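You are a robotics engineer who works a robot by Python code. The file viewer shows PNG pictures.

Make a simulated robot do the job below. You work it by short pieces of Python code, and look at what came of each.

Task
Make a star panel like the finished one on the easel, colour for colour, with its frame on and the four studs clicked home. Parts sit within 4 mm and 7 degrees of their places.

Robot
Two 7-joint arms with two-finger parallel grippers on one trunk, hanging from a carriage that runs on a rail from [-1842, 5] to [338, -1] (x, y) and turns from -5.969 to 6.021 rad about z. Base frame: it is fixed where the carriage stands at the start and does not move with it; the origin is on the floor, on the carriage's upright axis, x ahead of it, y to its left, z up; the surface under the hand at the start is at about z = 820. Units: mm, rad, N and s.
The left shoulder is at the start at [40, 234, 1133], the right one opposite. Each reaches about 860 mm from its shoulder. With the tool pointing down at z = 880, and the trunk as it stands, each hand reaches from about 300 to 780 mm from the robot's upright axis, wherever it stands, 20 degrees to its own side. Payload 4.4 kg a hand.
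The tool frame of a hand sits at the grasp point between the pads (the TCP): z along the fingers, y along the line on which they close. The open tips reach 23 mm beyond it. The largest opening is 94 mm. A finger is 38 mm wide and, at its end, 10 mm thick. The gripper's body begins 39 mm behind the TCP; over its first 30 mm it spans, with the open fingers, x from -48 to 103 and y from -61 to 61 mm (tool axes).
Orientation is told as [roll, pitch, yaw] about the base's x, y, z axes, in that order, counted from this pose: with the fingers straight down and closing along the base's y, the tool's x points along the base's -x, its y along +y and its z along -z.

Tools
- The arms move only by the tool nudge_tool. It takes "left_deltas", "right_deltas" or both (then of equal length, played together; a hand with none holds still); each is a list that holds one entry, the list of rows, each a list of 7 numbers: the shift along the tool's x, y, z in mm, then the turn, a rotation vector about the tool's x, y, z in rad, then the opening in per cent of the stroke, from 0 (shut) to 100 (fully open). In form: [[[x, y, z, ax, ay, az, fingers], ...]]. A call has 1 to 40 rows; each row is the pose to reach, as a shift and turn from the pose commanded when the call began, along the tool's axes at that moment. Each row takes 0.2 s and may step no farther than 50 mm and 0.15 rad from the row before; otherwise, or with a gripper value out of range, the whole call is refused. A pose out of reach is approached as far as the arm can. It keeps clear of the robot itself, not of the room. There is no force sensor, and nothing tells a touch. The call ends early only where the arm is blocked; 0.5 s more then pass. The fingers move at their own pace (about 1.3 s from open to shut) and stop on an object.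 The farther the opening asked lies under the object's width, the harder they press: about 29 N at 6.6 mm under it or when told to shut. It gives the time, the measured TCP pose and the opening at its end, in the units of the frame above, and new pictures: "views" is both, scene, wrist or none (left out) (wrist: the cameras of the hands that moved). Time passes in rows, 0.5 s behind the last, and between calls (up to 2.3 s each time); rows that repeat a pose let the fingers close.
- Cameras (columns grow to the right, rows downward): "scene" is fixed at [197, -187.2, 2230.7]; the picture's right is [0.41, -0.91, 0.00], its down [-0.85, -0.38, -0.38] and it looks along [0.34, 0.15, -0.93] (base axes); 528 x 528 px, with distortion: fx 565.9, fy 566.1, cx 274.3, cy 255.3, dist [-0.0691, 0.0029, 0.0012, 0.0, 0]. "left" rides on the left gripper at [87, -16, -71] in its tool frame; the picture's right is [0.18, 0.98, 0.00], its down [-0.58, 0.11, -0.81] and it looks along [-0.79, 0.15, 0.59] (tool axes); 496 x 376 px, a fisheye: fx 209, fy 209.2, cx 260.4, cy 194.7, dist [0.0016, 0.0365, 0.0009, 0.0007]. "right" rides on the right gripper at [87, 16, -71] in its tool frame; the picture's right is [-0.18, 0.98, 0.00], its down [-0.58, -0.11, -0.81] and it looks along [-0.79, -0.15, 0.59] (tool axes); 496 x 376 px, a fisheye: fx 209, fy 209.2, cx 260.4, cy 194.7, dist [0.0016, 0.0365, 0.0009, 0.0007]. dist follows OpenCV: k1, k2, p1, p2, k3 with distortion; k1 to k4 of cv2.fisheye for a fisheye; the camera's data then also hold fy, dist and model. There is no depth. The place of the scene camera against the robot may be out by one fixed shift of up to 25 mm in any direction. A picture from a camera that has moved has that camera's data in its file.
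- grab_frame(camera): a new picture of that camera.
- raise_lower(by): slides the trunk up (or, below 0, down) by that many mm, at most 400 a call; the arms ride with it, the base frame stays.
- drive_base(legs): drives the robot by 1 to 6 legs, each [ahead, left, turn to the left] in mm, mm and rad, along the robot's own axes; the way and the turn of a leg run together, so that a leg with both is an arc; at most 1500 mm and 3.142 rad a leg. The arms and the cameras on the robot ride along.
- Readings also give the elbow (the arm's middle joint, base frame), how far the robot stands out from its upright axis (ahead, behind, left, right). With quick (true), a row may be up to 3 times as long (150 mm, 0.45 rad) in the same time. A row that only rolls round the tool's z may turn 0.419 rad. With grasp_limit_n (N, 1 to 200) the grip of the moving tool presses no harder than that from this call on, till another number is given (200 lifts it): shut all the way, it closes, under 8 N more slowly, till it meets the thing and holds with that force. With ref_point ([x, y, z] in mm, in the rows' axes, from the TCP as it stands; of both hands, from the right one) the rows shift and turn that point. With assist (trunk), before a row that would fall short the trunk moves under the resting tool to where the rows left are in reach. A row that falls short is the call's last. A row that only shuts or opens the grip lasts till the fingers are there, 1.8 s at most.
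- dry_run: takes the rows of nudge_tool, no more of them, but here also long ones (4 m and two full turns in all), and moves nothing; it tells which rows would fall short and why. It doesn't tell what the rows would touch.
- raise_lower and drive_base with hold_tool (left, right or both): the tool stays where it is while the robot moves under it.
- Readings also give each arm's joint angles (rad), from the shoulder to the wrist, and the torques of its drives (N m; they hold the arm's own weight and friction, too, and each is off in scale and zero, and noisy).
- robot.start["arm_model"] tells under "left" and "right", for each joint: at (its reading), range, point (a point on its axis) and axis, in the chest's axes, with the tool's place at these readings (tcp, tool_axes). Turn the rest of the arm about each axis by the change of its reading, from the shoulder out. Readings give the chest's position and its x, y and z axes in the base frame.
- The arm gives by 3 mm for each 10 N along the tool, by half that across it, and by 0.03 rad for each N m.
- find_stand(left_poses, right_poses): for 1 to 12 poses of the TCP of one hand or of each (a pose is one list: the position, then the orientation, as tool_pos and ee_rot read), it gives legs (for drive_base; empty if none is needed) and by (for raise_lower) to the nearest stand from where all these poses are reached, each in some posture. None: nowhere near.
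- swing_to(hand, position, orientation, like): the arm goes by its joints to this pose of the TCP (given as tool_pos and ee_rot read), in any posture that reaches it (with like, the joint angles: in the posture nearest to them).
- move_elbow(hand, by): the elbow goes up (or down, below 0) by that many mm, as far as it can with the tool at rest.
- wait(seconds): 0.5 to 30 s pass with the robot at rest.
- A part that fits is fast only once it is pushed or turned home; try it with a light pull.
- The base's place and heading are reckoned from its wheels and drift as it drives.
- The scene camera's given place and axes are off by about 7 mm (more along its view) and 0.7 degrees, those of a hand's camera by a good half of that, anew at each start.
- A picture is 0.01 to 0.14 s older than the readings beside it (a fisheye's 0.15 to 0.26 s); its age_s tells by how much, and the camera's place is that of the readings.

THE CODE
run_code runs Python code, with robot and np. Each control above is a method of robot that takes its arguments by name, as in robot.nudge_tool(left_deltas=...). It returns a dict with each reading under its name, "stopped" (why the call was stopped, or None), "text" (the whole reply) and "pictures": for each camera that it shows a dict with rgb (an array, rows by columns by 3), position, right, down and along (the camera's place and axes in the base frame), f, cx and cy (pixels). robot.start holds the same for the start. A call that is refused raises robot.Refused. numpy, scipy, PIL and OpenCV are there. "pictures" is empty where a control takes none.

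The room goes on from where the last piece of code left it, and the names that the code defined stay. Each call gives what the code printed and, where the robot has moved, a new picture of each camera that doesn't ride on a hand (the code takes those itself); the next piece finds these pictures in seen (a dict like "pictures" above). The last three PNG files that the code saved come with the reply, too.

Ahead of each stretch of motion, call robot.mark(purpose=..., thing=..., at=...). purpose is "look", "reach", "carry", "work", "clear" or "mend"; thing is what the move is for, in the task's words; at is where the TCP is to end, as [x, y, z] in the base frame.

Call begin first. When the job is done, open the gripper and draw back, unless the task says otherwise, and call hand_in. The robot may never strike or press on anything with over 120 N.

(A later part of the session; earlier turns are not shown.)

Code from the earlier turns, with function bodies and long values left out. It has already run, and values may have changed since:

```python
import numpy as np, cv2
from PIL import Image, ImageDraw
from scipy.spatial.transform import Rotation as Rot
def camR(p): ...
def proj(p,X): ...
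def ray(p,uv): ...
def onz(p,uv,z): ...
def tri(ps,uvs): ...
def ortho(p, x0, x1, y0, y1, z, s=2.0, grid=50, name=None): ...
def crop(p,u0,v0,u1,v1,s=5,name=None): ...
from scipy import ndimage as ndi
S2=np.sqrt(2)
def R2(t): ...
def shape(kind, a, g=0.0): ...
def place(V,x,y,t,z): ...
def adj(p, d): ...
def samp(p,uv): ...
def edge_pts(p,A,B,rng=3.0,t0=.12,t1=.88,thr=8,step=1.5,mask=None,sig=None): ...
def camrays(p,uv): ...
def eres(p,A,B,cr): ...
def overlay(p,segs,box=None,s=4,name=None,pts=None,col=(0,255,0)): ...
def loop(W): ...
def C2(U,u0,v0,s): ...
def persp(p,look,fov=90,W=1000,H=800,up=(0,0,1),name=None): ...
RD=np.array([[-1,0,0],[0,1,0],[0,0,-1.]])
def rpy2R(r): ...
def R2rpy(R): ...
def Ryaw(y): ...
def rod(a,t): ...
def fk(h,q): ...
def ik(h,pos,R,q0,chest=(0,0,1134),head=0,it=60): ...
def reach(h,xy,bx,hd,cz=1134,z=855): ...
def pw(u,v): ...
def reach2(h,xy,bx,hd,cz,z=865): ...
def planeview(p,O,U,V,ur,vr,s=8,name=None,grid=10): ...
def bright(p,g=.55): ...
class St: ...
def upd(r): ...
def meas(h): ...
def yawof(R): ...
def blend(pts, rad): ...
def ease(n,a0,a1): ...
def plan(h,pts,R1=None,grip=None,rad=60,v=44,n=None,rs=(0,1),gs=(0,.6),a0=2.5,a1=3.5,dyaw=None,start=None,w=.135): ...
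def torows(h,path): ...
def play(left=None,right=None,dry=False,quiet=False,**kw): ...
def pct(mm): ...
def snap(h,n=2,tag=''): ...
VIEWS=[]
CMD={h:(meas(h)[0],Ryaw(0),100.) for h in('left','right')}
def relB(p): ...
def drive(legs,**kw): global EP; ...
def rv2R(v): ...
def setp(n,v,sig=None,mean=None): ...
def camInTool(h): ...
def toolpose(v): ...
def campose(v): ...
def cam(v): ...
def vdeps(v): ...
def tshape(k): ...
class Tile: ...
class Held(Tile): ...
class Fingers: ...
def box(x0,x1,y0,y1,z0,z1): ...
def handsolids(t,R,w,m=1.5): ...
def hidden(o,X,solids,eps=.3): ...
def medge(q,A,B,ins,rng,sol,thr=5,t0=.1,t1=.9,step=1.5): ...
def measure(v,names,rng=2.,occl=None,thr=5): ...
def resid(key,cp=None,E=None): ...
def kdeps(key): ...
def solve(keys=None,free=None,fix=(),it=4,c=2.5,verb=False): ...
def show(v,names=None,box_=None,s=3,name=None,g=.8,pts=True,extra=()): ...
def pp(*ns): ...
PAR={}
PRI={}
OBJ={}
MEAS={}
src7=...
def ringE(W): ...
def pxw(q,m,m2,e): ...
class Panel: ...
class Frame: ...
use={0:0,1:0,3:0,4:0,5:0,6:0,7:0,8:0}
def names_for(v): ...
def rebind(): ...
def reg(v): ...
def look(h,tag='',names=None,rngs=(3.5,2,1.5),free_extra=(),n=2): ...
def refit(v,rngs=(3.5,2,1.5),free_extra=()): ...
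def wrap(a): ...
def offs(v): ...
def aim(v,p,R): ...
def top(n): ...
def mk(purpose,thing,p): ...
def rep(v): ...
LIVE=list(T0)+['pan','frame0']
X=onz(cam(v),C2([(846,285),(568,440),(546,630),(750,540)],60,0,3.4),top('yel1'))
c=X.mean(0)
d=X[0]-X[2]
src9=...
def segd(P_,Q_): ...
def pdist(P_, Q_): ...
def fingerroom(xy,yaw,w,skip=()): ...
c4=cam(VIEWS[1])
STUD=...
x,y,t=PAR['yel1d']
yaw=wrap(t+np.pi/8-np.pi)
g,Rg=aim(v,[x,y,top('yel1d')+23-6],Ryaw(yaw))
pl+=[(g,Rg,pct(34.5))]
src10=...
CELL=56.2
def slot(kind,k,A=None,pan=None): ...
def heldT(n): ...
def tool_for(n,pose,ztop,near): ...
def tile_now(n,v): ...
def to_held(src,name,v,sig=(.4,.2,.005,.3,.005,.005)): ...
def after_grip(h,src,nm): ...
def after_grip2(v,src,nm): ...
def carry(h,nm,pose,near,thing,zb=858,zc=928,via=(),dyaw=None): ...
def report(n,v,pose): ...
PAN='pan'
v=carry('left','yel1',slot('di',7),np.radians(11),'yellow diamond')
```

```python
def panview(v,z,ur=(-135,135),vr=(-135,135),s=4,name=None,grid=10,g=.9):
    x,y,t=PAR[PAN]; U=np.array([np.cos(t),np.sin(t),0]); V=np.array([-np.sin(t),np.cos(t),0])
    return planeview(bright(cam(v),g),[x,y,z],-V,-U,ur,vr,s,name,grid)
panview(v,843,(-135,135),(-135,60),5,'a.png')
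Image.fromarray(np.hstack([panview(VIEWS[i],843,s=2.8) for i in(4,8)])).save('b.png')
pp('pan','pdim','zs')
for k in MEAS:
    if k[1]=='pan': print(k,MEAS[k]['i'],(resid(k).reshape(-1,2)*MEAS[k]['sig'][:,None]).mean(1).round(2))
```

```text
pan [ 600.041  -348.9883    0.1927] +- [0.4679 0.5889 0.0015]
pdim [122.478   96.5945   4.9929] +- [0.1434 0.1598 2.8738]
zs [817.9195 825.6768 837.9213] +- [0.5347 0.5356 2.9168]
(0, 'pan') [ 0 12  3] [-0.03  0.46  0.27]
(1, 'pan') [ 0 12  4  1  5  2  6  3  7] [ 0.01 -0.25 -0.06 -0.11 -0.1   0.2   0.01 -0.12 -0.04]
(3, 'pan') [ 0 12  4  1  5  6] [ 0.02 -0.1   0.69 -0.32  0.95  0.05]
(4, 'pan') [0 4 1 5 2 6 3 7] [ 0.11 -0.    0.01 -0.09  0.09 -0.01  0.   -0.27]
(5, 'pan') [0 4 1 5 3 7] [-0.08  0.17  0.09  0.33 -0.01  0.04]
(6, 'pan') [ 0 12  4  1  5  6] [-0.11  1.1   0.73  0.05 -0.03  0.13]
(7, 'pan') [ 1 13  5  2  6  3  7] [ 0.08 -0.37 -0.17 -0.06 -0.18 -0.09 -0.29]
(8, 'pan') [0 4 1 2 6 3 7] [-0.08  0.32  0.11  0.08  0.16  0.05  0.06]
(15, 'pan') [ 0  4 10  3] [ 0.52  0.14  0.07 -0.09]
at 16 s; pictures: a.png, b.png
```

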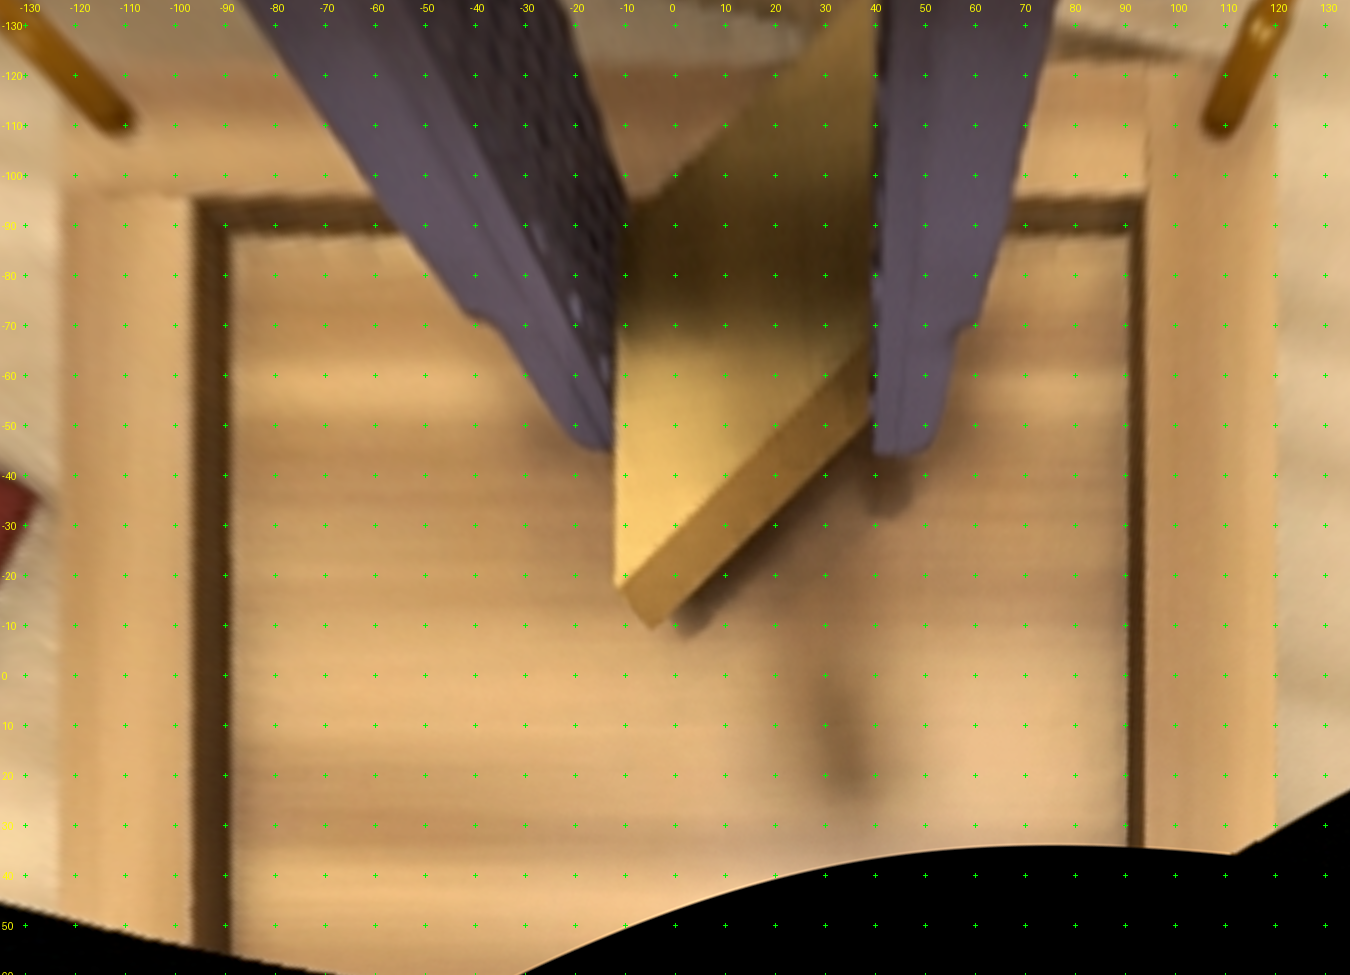

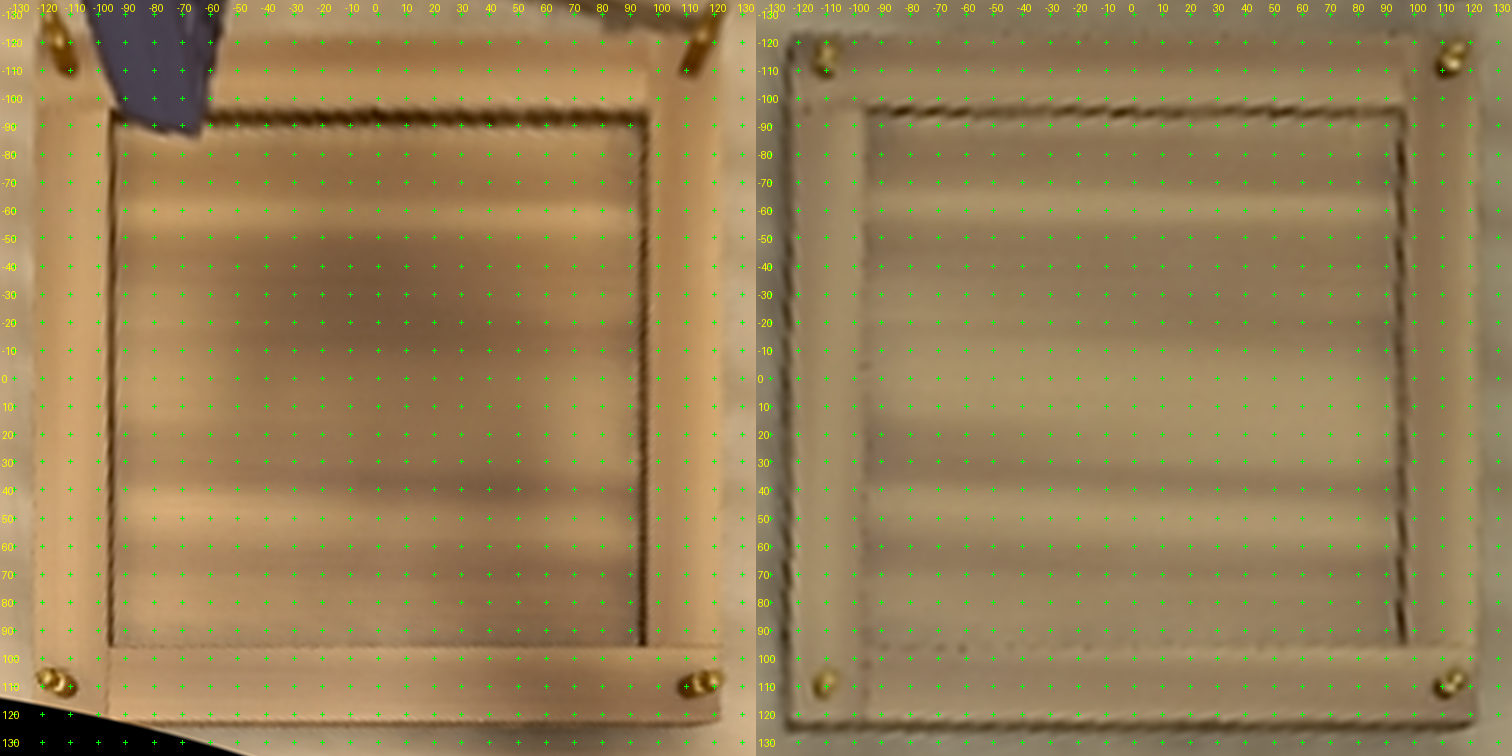

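```python
src7=src7.replace("wd=pxw(q,mi,E[i+8].mean(0),e); out.append((i+4,mi+n,1. if wd>2.6 else 3.))\n                if wd>2.6: out.append((i+8,E[i+8].mean(0)-n,1.5))","wd=pxw(q,mi,E[i+8].mean(0),e)\n                if wd>2.8: out.append((i+4,mi+n,1.)); out.append((i+8,E[i+8].mean(0)-n,1.2))")
open('lib7.py','w').write(src7); exec(src7); rebind()
src11=r'''
def coarse(v,names,par=None,R=4.,st=.5,occl=()):
    # shift in x,y (of the view, or of one object) that puts the model's edges on the picture's
    q=cam(v); sol=handsolids(*toolpose(v),v['w']) if v['hand']!='scene' else []
    osol={n:OBJ[n].solids(v) for n in set(names)|set(occl)}; Xs=[];Ns=[];Ws=[]
    for n in names:
        o=OBJ[n]; E=o.edges(v); so=sol+[x for k,L in osol.items() if k!=n for x in L]
        for i,ins,ws in o.cand(v,q):
            A,B=E[i]; X=A+(B-A)*np.linspace(.1,.9,int(np.linalg.norm(B-A)/3))[:,None]; u=proj(q,X)
            T=proj(q,X+(B-A)*1e-3)-u; L=np.linalg.norm(T,axis=1); T/=L[:,None]
            ok=(u[:,0]>8)&(u[:,0]<q['rgb'].shape[1]-8)&(u[:,1]>8)&(u[:,1]<q['rgb'].shape[0]-8)&((np.hypot(u[:,0]-q['cx'],u[:,1]-q['cy'])<236)|(v['hand']=='scene'))&~hidden(q['position'],X,so)
            Xs.append(X[ok]); Ns.append(np.c_[-T[:,1],T[:,0]][ok])
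    X=np.concatenate(Xs); N=np.concatenate(Ns)
    if len(X)<10: return None
    f=np.sqrt(v['fl']); gx=dict(fl=ndi.gaussian_filter(f,(1,1,0),order=(0,1,0))); gy=dict(fl=ndi.gaussian_filter(f,(1,1,0),order=(1,0,0)))
    g=np.arange(-R,R+.01,st); D=np.array([[a,b,0] for a in g for b in g]); u=proj(q,X[None]+D[:,None])
    sc=np.sqrt(np.linalg.norm(samp(gx,u)*N[None,:,:1]+samp(gy,u)*N[None,:,1:],axis=2)).mean(1)*(1-.002*(D*D).sum(1)*(4/R)**2)
    d=D[np.argmax(sc)]
    if par: PAR[par][:2]+=d[:2]
    else: PAR['v%d'%v['id']][:2]-=d[:2]
    return d[:2],sc.max()
def look(h,tag='',names=None,rngs=(2.5,1.5,1.2),free_extra=(),n=2):
    v=reg(snap(h,n,tag)); v['names']=list(names if names is not None else LIVE)+(['F'+h] if h!='scene' else [])
    if h!='scene': coarse(v,[k for k in v['names'] if type(OBJ[k]).__name__ in('Tile','Panel','Frame') and not getattr(OBJ[k],'att',0)],occl=v['names'],R=3)
    refit(v,rngs,free_extra); return v
def remeasure(ids=None,rng=1.3):
    for v in VIEWS:
        if 'names' in v and (ids is None or v['id'] in ids): measure(v,v['names'],rng)
    MEAS.pop((5,'tr4'),None)
def pres(v,n):
    k=(v['id'],n)
    if k in MEAS: print(k,MEAS[k]['i'],(resid(k).reshape(-1,2)*MEAS[k]['sig'][:,None]).mean(1).round(2))
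    else: print(k,'no edges')
'''
open('lib11.py','w').write(src11); exec(src11)
for i in use: VIEWS[i]['names']=names_for(VIEWS[i])
VIEWS[12]['names']=[n for n in VIEWS[12]['names'] if n!='yel1c']; MEAS.pop((12,'yel1c'),None)
PAR['pdim'][1:]=[95.6,6.5]; PAR['zs'][2]-=1.5
print(coarse(v,['pan'],occl=['yel1h']))
for r in(2.,1.5,1.3):
    remeasure(rng=r); solve(it=2,verb=True)
rep(v); pp('pan','pdim','zs','size','m_left','e0'); pres(v,'pan'); report('yel1h',v,slot('di',7))
for u in VIEWS:
    if u['hand']!='scene' and 'names' in u: print(u['id'],PAR['v%d'%u['id']].round(4))
show(v,None,(0,0,496,260),3,'a.png')
```

```text
(array([0. , 1.5]), np.float64(1.2501130686433644))
n 1074 median|r| 0.42 >3: 0.026
n 1074 median|r| 0.4 >3: 0.016
n 1072 median|r| 0.4 >3: 0.01
view 15 hover place yel1 tool [ 649.65 -359.6   888.06] rpy [0.0095 0.0121 0.1834] vs reading [-0.25 -1.1   0.26] vs cmd [ 0.57  0.53 -0.98] [5.  9.5 1.3] n 68 med 0.53 out 0
pan [ 599.374  -347.6867    0.1916] +- [0.3503 0.3177 0.0012]
pdim [122.3152  95.9841   7.3235] +- [0.1253 0.1256 0.1362]
zs [818.8515 826.6923 836.8345] +- [0.3617 0.3627 0.3894]
size [54.5184 54.0836 54.3761 15.139 ] +- [0.0626 0.0852 0.2545 0.0574]
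m_left [ 0.2676 -1.3129  2.8696  0.0006  0.0045 -0.0025] +- [0.3193 0.1101 0.3073 0.0006 0.0007 0.0005]
e0 [-2.6002  0.8681  0.0009 -0.2212] +- [0.4378 0.5829 0.0009 0.239 ]
(15, 'pan') [ 0  4  8  2  6 10  3] [ 0.15 -0.05  0.03  0.14 -0.03 -0.03  0.14]
held [ 1.944  0.51   2.759 15.806 -0.003 -0.004] res [ 0.5 -0.5 -0.6  0.8 -0.1  0.2  0.1  0.1]
tile off [ 1.   -0.57] deg 0.12 bottom over floor 20.26 tilt [ 0.0092 -0.005 ]
0 [ 0.2184 -0.6102  0.0939 -0.0005  0.0013 -0.0002]
1 [ 0.4886 -0.4041 -0.5338 -0.0007 -0.     -0.0004]
3 [-0.4775  0.1086  0.0291  0.0006 -0.001  -0.0002]
4 [-0.2701  0.9192 -0.2038 -0.0001 -0.0001  0.0007]
6 [ 1.3179 -0.564  -0.1557  0.0003 -0.0015 -0.0019]
7 [ 0.3195  0.0003  0.5991  0.0009 -0.0012 -0.0006]
9 [-0.5041  0.6575  1.3774 -0.0008  0.0009  0.0022]
12 [ 0.0506  0.7429 -1.0975 -0.0006 -0.0002  0.0005]
13 [-1.0147 -0.7236  0.2426 -0.     -0.0003 -0.0007]
14 [ 0.0911  0.8124 -0.4085 -0.0002 -0.0002 -0.0003]
15 [-0.2842 -0.9927  0.0679  0.0004  0.0014  0.0003]
at 16 s; pictures: a.png
```

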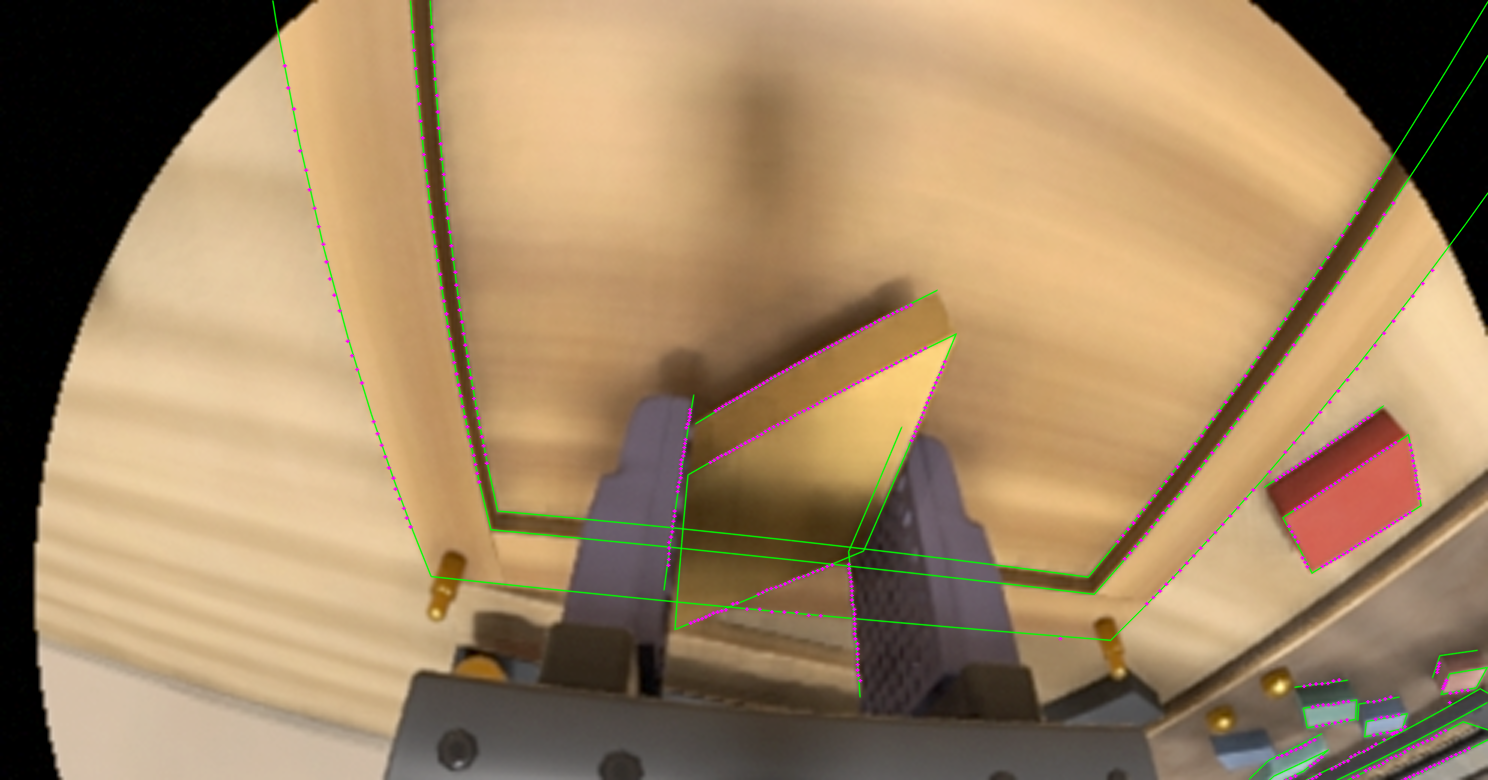

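```python
VSIG=[.7,.7,.7,.0013,.0013,.0013]
for u in VIEWS:
    if u['hand']!='scene': PRI['v%d'%u['id']][1][:]=VSIG
CELL=56.0
def lower(h,nm,v,pose,gap,thing,via=None,vmax=8):
    n=nm+'h'; p,R=tool_for(n,pose,PAR['zs'][2]+gap+PAR['size'][3],yawof(CMD[h][1])); p,R=aim(v,p,R); p0=CMD[h][0]
    pts=[np.r_[p[:2],p0[2]-2],p] if via is None else via(p,p0)
    pl=plan(h,pts,R,rad=4,v=vmax,rs=(0,.4),a0=1.5,a1=2.5)
    mk('carry',thing,p); play(**{h:pl})
    v=look(h,'low '+nm,LIVE+[n],free_extra=[n]); rep(v); report(n,v,pose); return v
v=lower('left','yel1',v,slot('di',7),0.8,'yellow diamond')
show(v,None,(0,0,496,260),3,'a.png')
```

```text
left 5 rows t 17.5 pos [ 649.4 -358.4  868.5] rpy [0.003, 0.0, 0.183] w 37.9 err [ 1.7  1.  -1.1] [5.8 5.6 3.1] q [1.403, 0.063, -1.611, 1.189, 1.435, -1.466, 1.897]
view 16 low yel1 tool [ 648.39 -359.31  867.35] rpy [0.0036 0.002  0.1823] vs reading [-1.01 -0.91 -1.15] vs cmd [ 0.64  0.13 -2.22] [6.  7.7 2.4] n 68 med 0.49 out 0
held [ 1.908  0.488  2.76  15.734 -0.003 -0.003] res [-0.1 -0.4 -0.   1.7  0.6 -0.  -0.1  0.2]
tile off [ 0.07 -0.41] deg 0.08 bottom over floor -0.36 tilt [-0.0012 -0.0008]
at 17 s; pictures: scene, a.png
```

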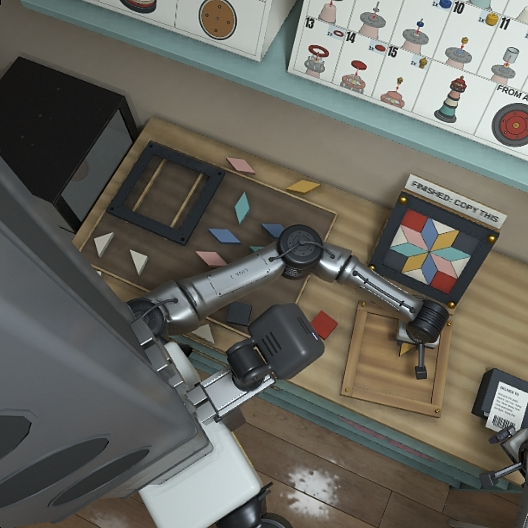

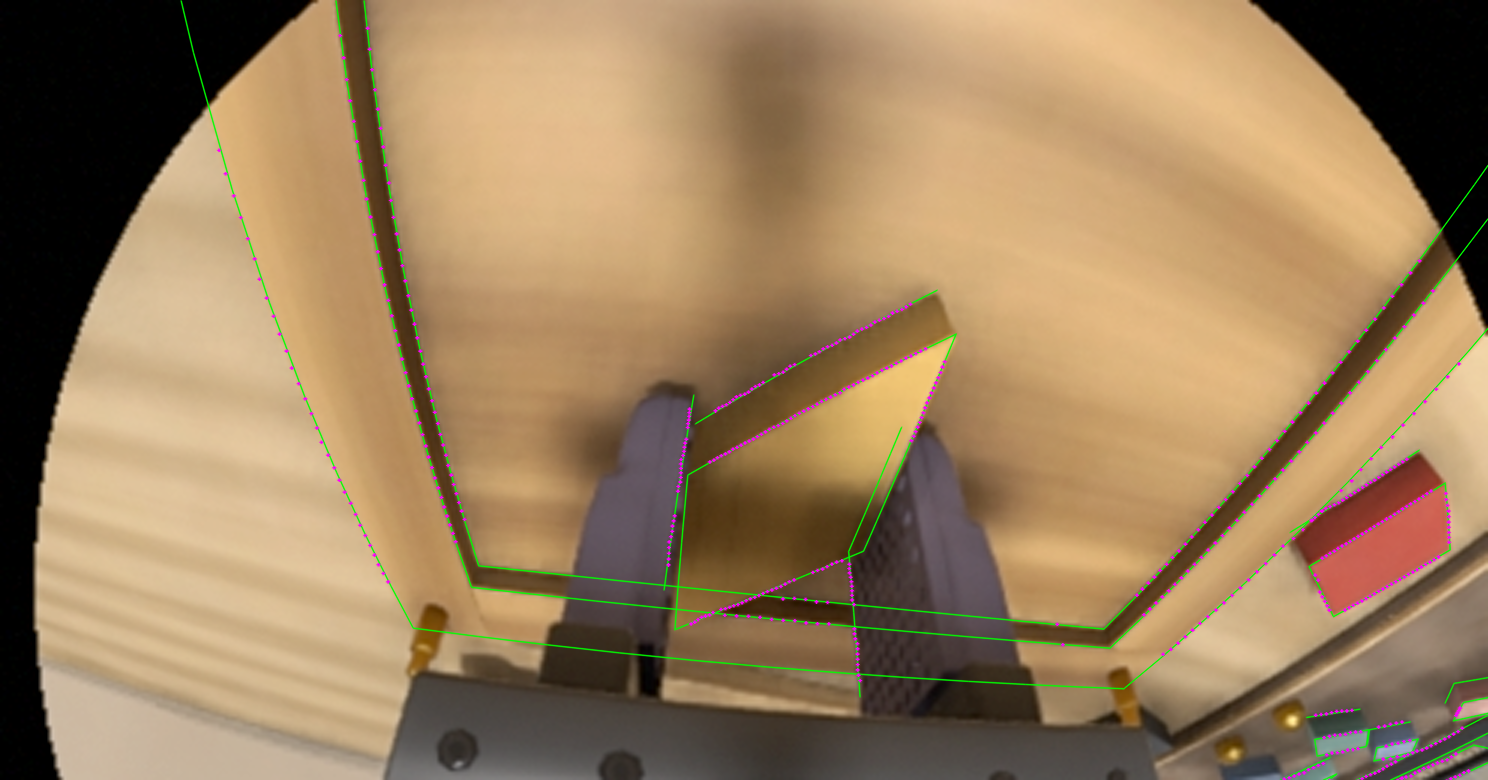

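```python
solve(it=2,verb=True); pp('pan','pdim','zs','size','yel2','pink2')
ims=[ortho(cam(VIEWS[i]),860,1060,-100,400,PAR['zs'][0],2.8,20) for i in(6,0,8)]
Image.fromarray(np.vstack(ims[:2])).save('a.png')
Image.fromarray(np.hstack([crop(bright(VIEWS[i]),*b,s=6) for i,b in((1,(25,190,105,290)),(4,(40,200,120,300)),(3,(15,215,95,315)))])).save('b.png')
# gripper outline from the scene camera
ims=[]
for i,h in((2,'left'),(5,'left'),(8,'left'),(11,'left')):
    q=cam(VIEWS[i]); (t,R),w=VIEWS[i]['tools'][h]
    if VIEWS[i]['ep']==0: t=t+np.r_[PAR['e0'][:2],0]
    segs=[]
    for bx in(box(-25,25,-53,53,-90,-39),box(-48,-25,-20,20,-100,-60)):
        T_,B_=[W@R.T+t for W in bx]; segs+=loop(T_)+loop(B_)
    u=proj(q,t-R[:,2]*80).astype(int); ims.append(overlay(bright(q,.7),segs,(u[0]-50,u[1]-45,u[0]+50,u[1]+45),7))
Image.fromarray(np.vstack([np.hstack(ims[:2]),np.hstack(ims[2:])])).save('c.png')
```

```text
n 1140 median|r| 0.41 >3: 0.009
pan [ 599.6663 -347.5833    0.1913] +- [0.3768 0.3417 0.0011]
pdim [122.3044  95.9081   7.3374] +- [0.1393 0.1239 0.0869]
zs [818.9348 826.7731 836.9667] +- [0.3799 0.3824 0.3916]
size [54.5049 54.0645 54.368  15.1407] +- [0.0675 0.0878 0.2556 0.0561]
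yel2 [946.6948  59.9366   2.1328] +- [0.5217 0.4737 0.0051]
pink2 [936.0765 251.4155   1.4521] +- [0.5466 0.6156 0.0051]
at 17 s; pictures: a.png, b.png, c.png
```

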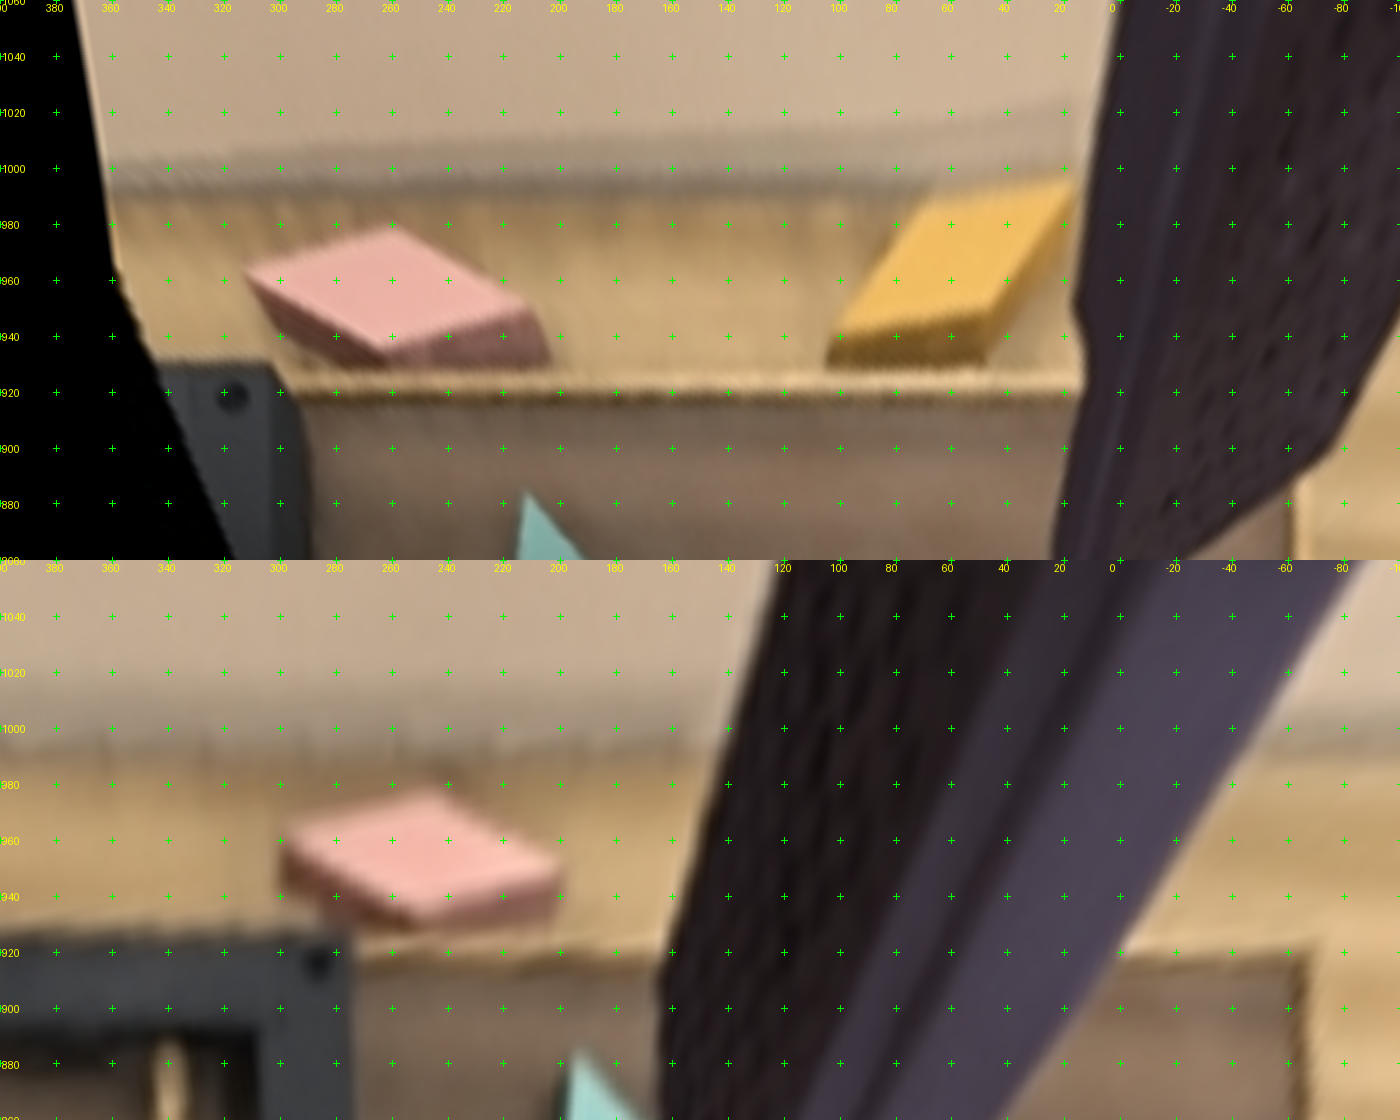

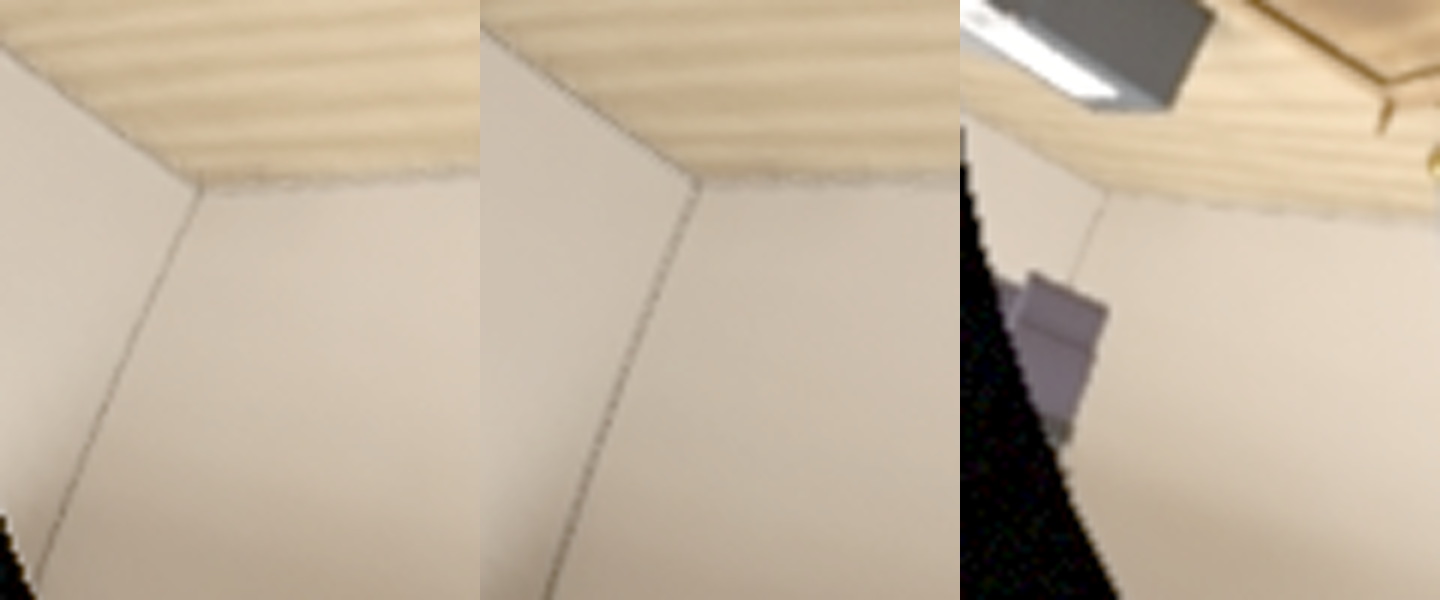

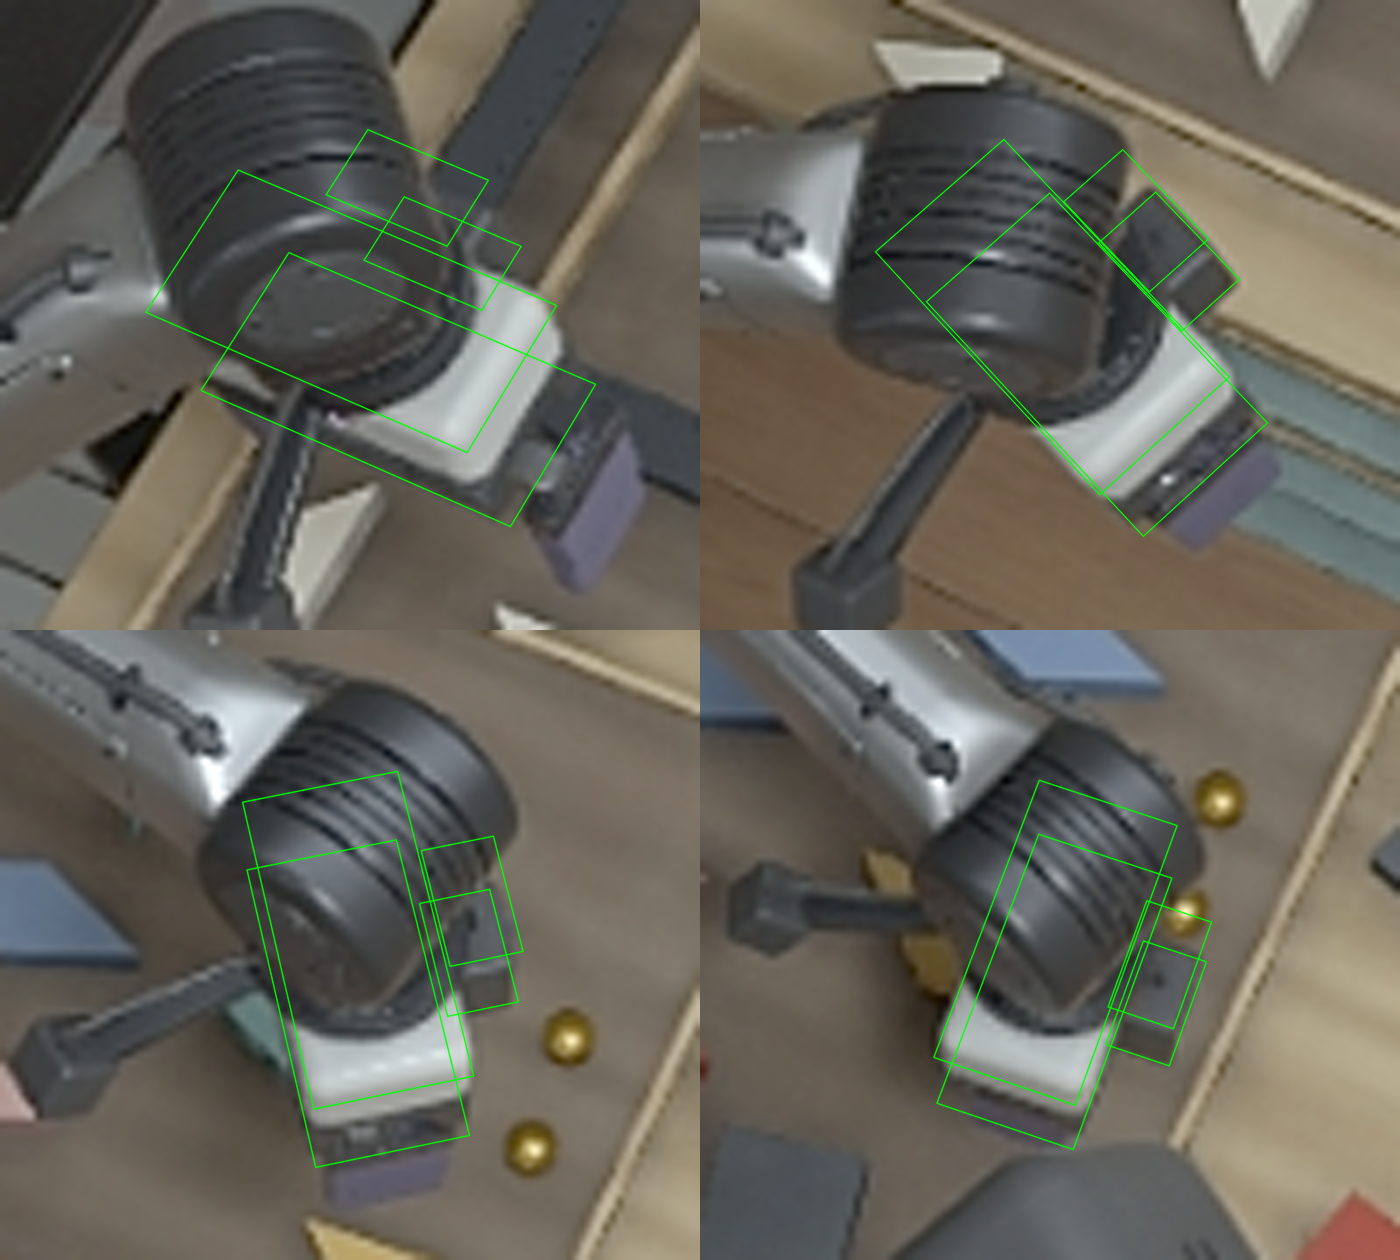

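```python
src12=r'''
class Tray:
    def __init__(s,name,p): s.name=name; setp(name,p,[5,5,5,5,.003,3,3]); s.deps=[name,'zs']; OBJ[name]=s
    def edges(s,v):
        x0,x1,y0,y1,t,w,h=PAR[s.name]; zs=PAR['zs']; c=np.array([(x0+x1)/2,(y0+y1)/2,0])
        f=lambda m,z:(np.array([[x1-m,y1-m,z],[x0+m,y1-m,z],[x0+m,y0+m,z],[x1-m,y0+m,z]])-c)@rod([0,0,1],t).T+c
        return np.concatenate([ringE(f(m,z)) for m,z in((0,zs[1]+h),(w,zs[1]+h),(w,zs[1]),(0,zs[0]))])
    def solids(s,v): return []
    def cand(s,v,q):
        E=s.edges(v); out=[]; c=E[:4,0].mean(0)
        for i in range(4):
            m=E[i].mean(0); n=(m-c)/np.linalg.norm(m-c); e=E[i,1]-E[i,0]; mi=E[i+4].mean(0)
            if pxw(q,m,mi,e)<2: continue
            out+=[(i,m-n,2.),(i+4,mi+n,2.)]
            if n@(q['position']-mi)<0 and pxw(q,mi,E[i+8].mean(0),e)>2.5: out.append((i+8,E[i+8].mean(0)-n,2.))
        return out
'''
open('lib12.py','w').write(src12); exec(src12)
Image.fromarray(np.vstack([np.hstack([ortho(cam(VIEWS[i]),*b,830,4,10) for i,b in L]) for L in ([(8,(860,990,-90,30)),(6,(860,990,-90,30)),(13,(860,990,-90,30))],[(5,(460,590,-90,30)),(1,(460,590,-90,30)),(9,(460,590,-90,30))])])).save('a.png')
Image.fromarray(np.vstack([ortho(cam(VIEWS[i]),870,1000,0,320,830,4,10) for i in(5,6)])).save('b.png')
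```

```text
at 17 s; pictures: a.png, b.png
```

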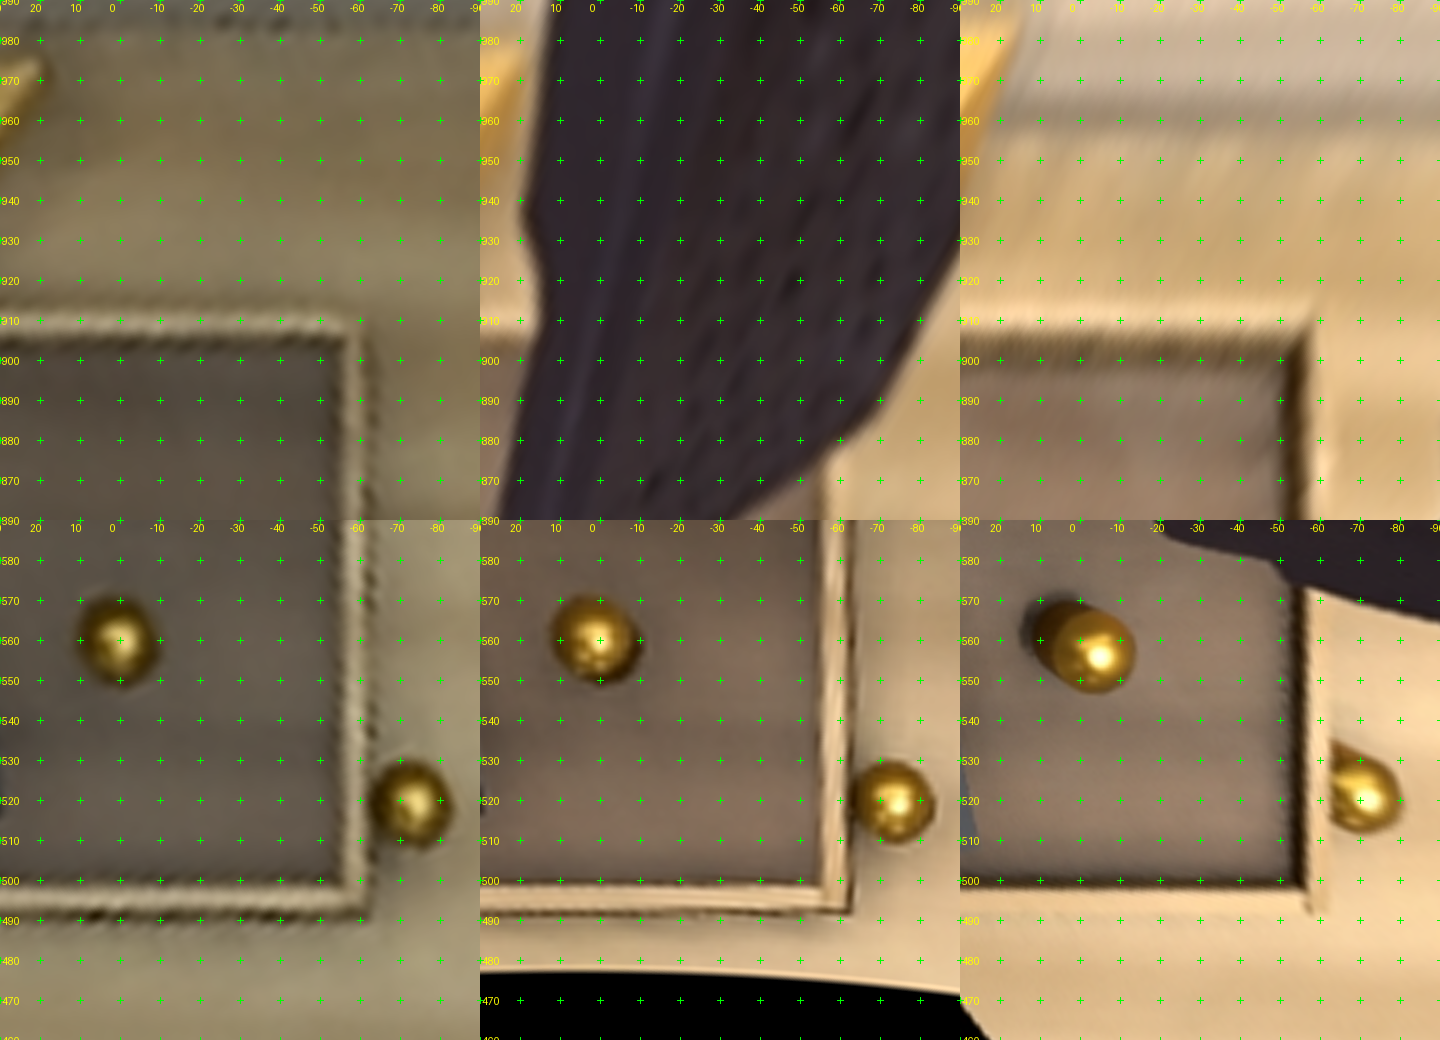

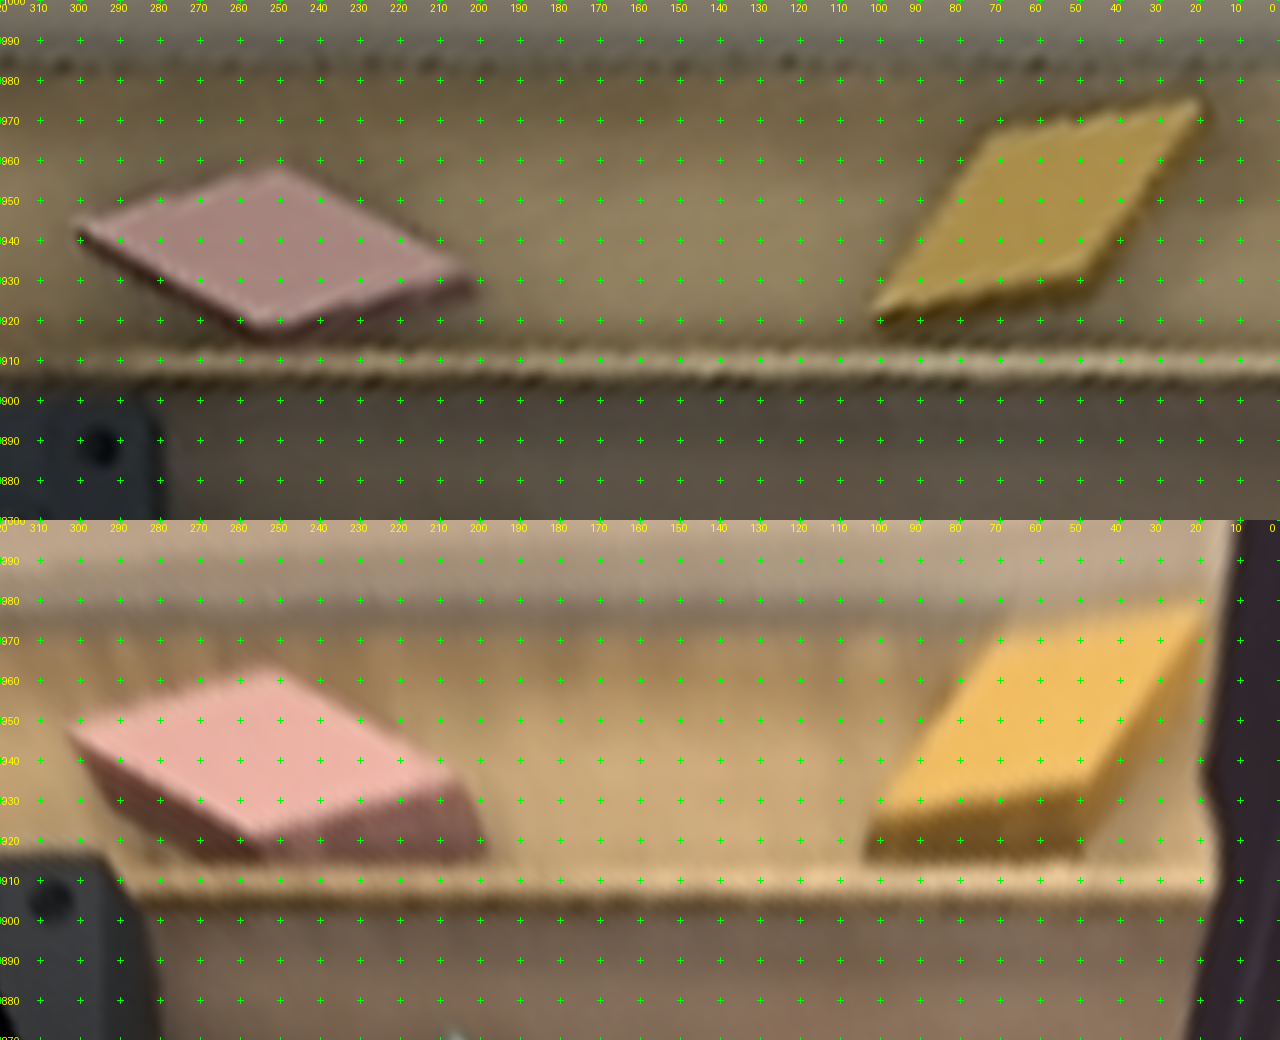

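```python
Tray('tray',[492.5,913,-62,535,0,6,3.2])
for i in(1,4,6,9,12,13,14,15,16,0,5): VIEWS[i]['names']=VIEWS[i]['names']+['tray']
for r in(2,1.3): remeasure(rng=r); solve(it=2,verb=True)
pp('tray','zs','yel2','pink2')
u=VIEWS[6]; q=cam(u); t,R=toolpose(u); qt=dict(q); qt['position']=R.T@(q['position']-t)
for k in('right','down','along'): qt[k]=R.T@q[k]
print('cam',qt['position'])
for nm,U in dict(a=(275,448),b=(765,484),c=(249,551),d=(783,571)).items():
    uv=C2(U,0,0,2); r=ray(qt,uv); print(nm,[(qt['position']+r*(x-qt['position'][0])/r[0]).round(1) for x in(20,23,26)])
for nm,U in dict(e=(225,735),f=(798,715),g=(258,582),h=(775,595)).items():
    uv=C2(U,0,0,2); r=ray(qt,uv); print(nm,[(qt['position']+r*(x-qt['position'][0])/r[0]).round(1) for x in(17,20,23)])
crop(bright(u,.5),90,120,420,376,4,'a.png')
```

```text
n 1194 median|r| 0.42 >3: 0.029
n 1198 median|r| 0.4 >3: 0.009
tray [492.7612 910.1426 -61.4277 532.1174   0.0004   5.4686   4.2834] +- [0.4463 0.6512 0.3913 0.9147 0.0011 0.1851 0.1303]
zs [818.8962 826.7118 836.9757] +- [0.3791 0.3812 0.391 ]
yel2 [946.7528  59.8326   2.1332] +- [0.5149 0.467  0.005 ]
pink2 [936.0962 251.2818   1.4521] +- [0.5401 0.6051 0.0051]
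cam [ 87.57868858 -16.70099371 -68.34503159]
a [array([ 20. , -49.2, -37.2]), array([ 23. , -47.8, -38.6]), array([ 26. , -46.3, -39.9])]
b [array([ 20. ,  52.8, -36.6]), array([ 23. ,  49.7, -38. ]), array([ 26. ,  46.6, -39.4])]
c [array([ 20. , -48.8, -56.5]), array([ 23. , -47.4, -57. ]), array([ 26. , -45.9, -57.6])]
d [array([ 20. ,  51.8, -56.9]), array([ 23. ,  48.7, -57.4]), array([ 26. ,  45.7, -57.9])]
e [array([ 17. , -48.6, -86.3]), array([ 20. , -47.3, -85.6]), array([ 23. , -45.9, -84.8])]
f [array([ 17. ,  52. , -86.8]), array([ 20. ,  49.1, -86. ]), array([ 23. ,  46.2, -85.2])]
g [array([ 17. , -47.3, -60.9]), array([ 20. , -46. , -61.2]), array([ 23. , -44.7, -61.5])]
h [array([ 17. ,  50.9, -61.3]), array([ 20. ,  48.1, -61.6]), array([ 23. ,  45.2, -61.9])]
at 17 s; pictures: a.png
```

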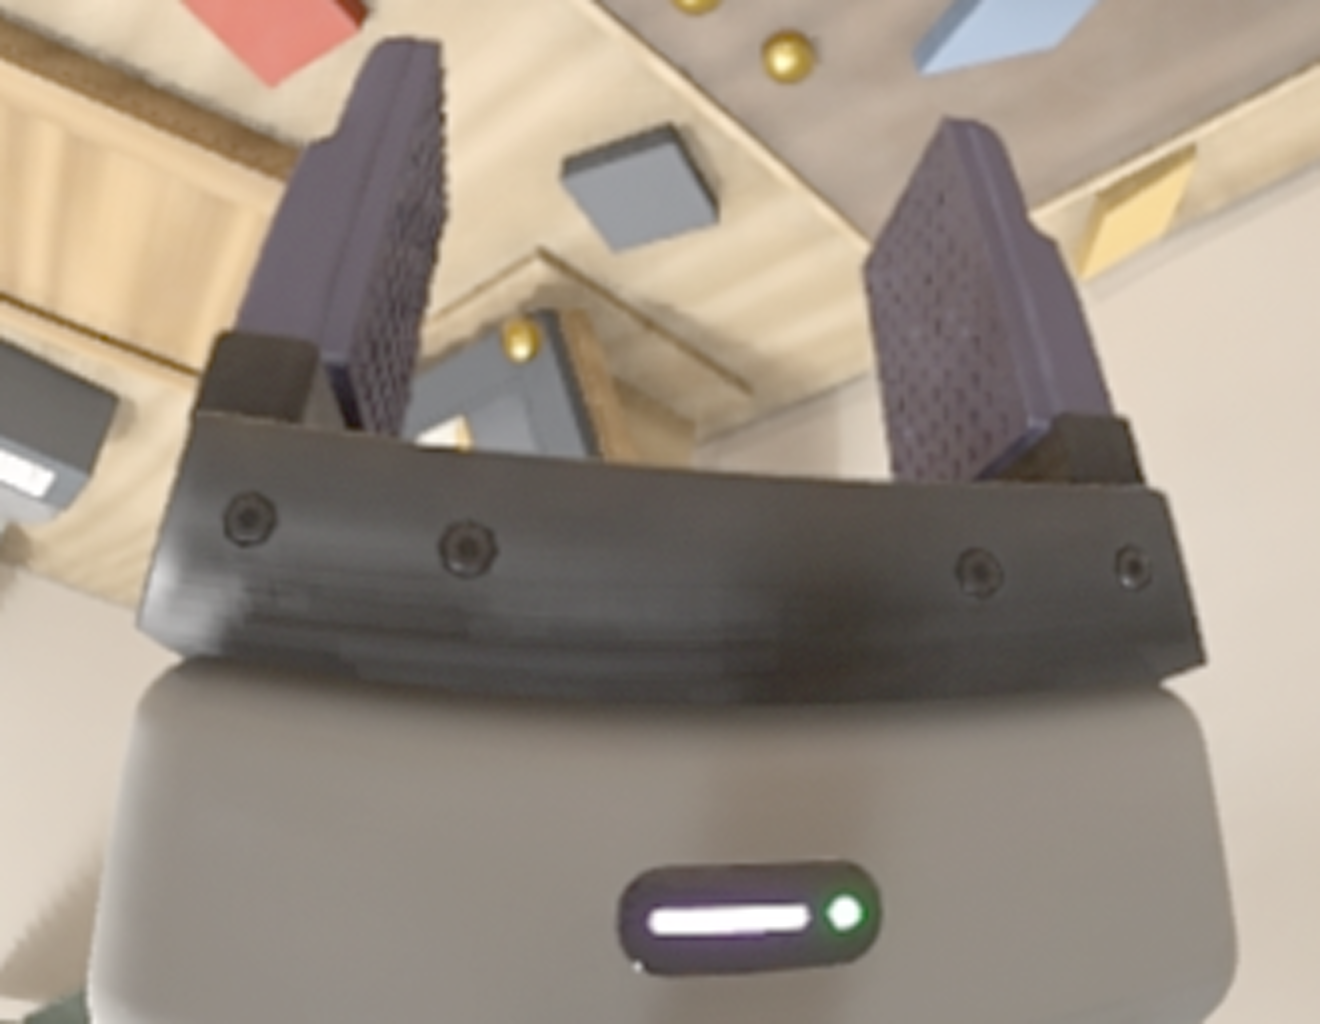

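```python
src13=r'''
def to_held(src,name,v,sig=(.4,.2,.005,.3,.005,.005)):
    t,R=toolpose(v); x,y,th=PAR[src]; p=RD@R.T@(np.array([x,y,top(src)])-t); M=RD@R.T@rod([0,0,1],th)
    ax=np.cross([0,0,1],M[:,2]); s_=np.linalg.norm(ax); rv=ax/max(s_,1e-12)*np.arcsin(s_); Z=rv2R(rv).T@M
    Held(name,OBJ[src].kind,[p[0],p[1],np.arctan2(Z[1,0],Z[0,0]),-p[2],rv[0],rv[1]],v['hand'],sig)
def grasp_pose(n,rel,depth,tilt=0.,s0=0.,t0=0.):
    # rel: tool yaw minus tile angle; tilt>0 leans the hand toward its camera; s0: shift away from the camera
    x,y,t=PAR[n]; yaw=t+rel; R=rpy2R([0,-tilt,yaw]); d=np.array([np.cos(yaw),np.sin(yaw),0]); nn=np.array([-d[1],d[0],0])
    return np.array([x,y,top(n)-depth])+s0*d+t0*nn-23*R[:,2],R
def wallx(p,R,w):
    L=[box(-25,25,-47,47,-90,-39),box(-48,-25,-20,20,-90,-58),box(-19,19,-w/2-10,w/2+10,0,23),box(-21,21,-w/2-14,w/2+14,-39,0),box(70,105,-35,0,-100,-52),box(-38,38,-38,38,-200,-90)]
    return [round(float((np.r_[T,B]@R.T+p)[:,0].max()),1) for T,B in L]
def setdown(nm,v):
    c,th,_=tile_now(nm+'h',v); Tile(nm+'p',OBJ[nm+'h'].kind,[c[0],c[1],th],2); PRI[nm+'p'][1][:]=[1.5,1.5,.025]; LIVE.append(nm+'p')
def release_rows(h,w): p,R,_=CMD[h]; return [(p,R,pct(w))]
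def leave_to(h,w_rel,pts,R,w,thing_prev,thing,zc=925,rad=None,dyaw=None,dry=False,rs=(.15,.88),other=None):
    rel=release_rows(h,w_rel); p0=CMD[h][0]; pts=[np.r_[p0[:2],zc]]+[np.array(p,float) for p in pts]
    pl=plan(h,pts,R,grip=pct(w),rad=rad or [40]+[100]*(len(pts)-3)+[45],rs=rs,gs=(.25,1),start=rel[0],dyaw=dyaw)
    if dry: return play(**{h:rel+pl},dry=True)
    mk('clear',thing_prev,p0); play(**{h:rel},quiet=True)
    mk('reach',thing,pts[-1]); play(**{h:pl})
'''
open('lib13.py','w').write(src13); exec(src13)
g,Rg=grasp_pose('yel2',np.pi/8-np.pi,5.5,np.radians(15),4); print(g,R2rpy(Rg),Rg[:,2],wallx(g,Rg,48))
hov=g+[-10,4,28]
leave_to('left',48,[(690,-150,965),hov+[-25,10,45],hov],Rg,48,'yellow diamond','second yellow diamond',dry=True)
```

```text
[945.15853138  60.96029352 850.78206428] [ 0.         -0.26179939 -0.6156445 ] [ 0.21130024 -0.14946407 -0.96592583] [983.8, 982.3, 984.6, 983.7, 879.0, 978.1]
18 rows: every row is in reach
at 17 s; pictures: scene
```

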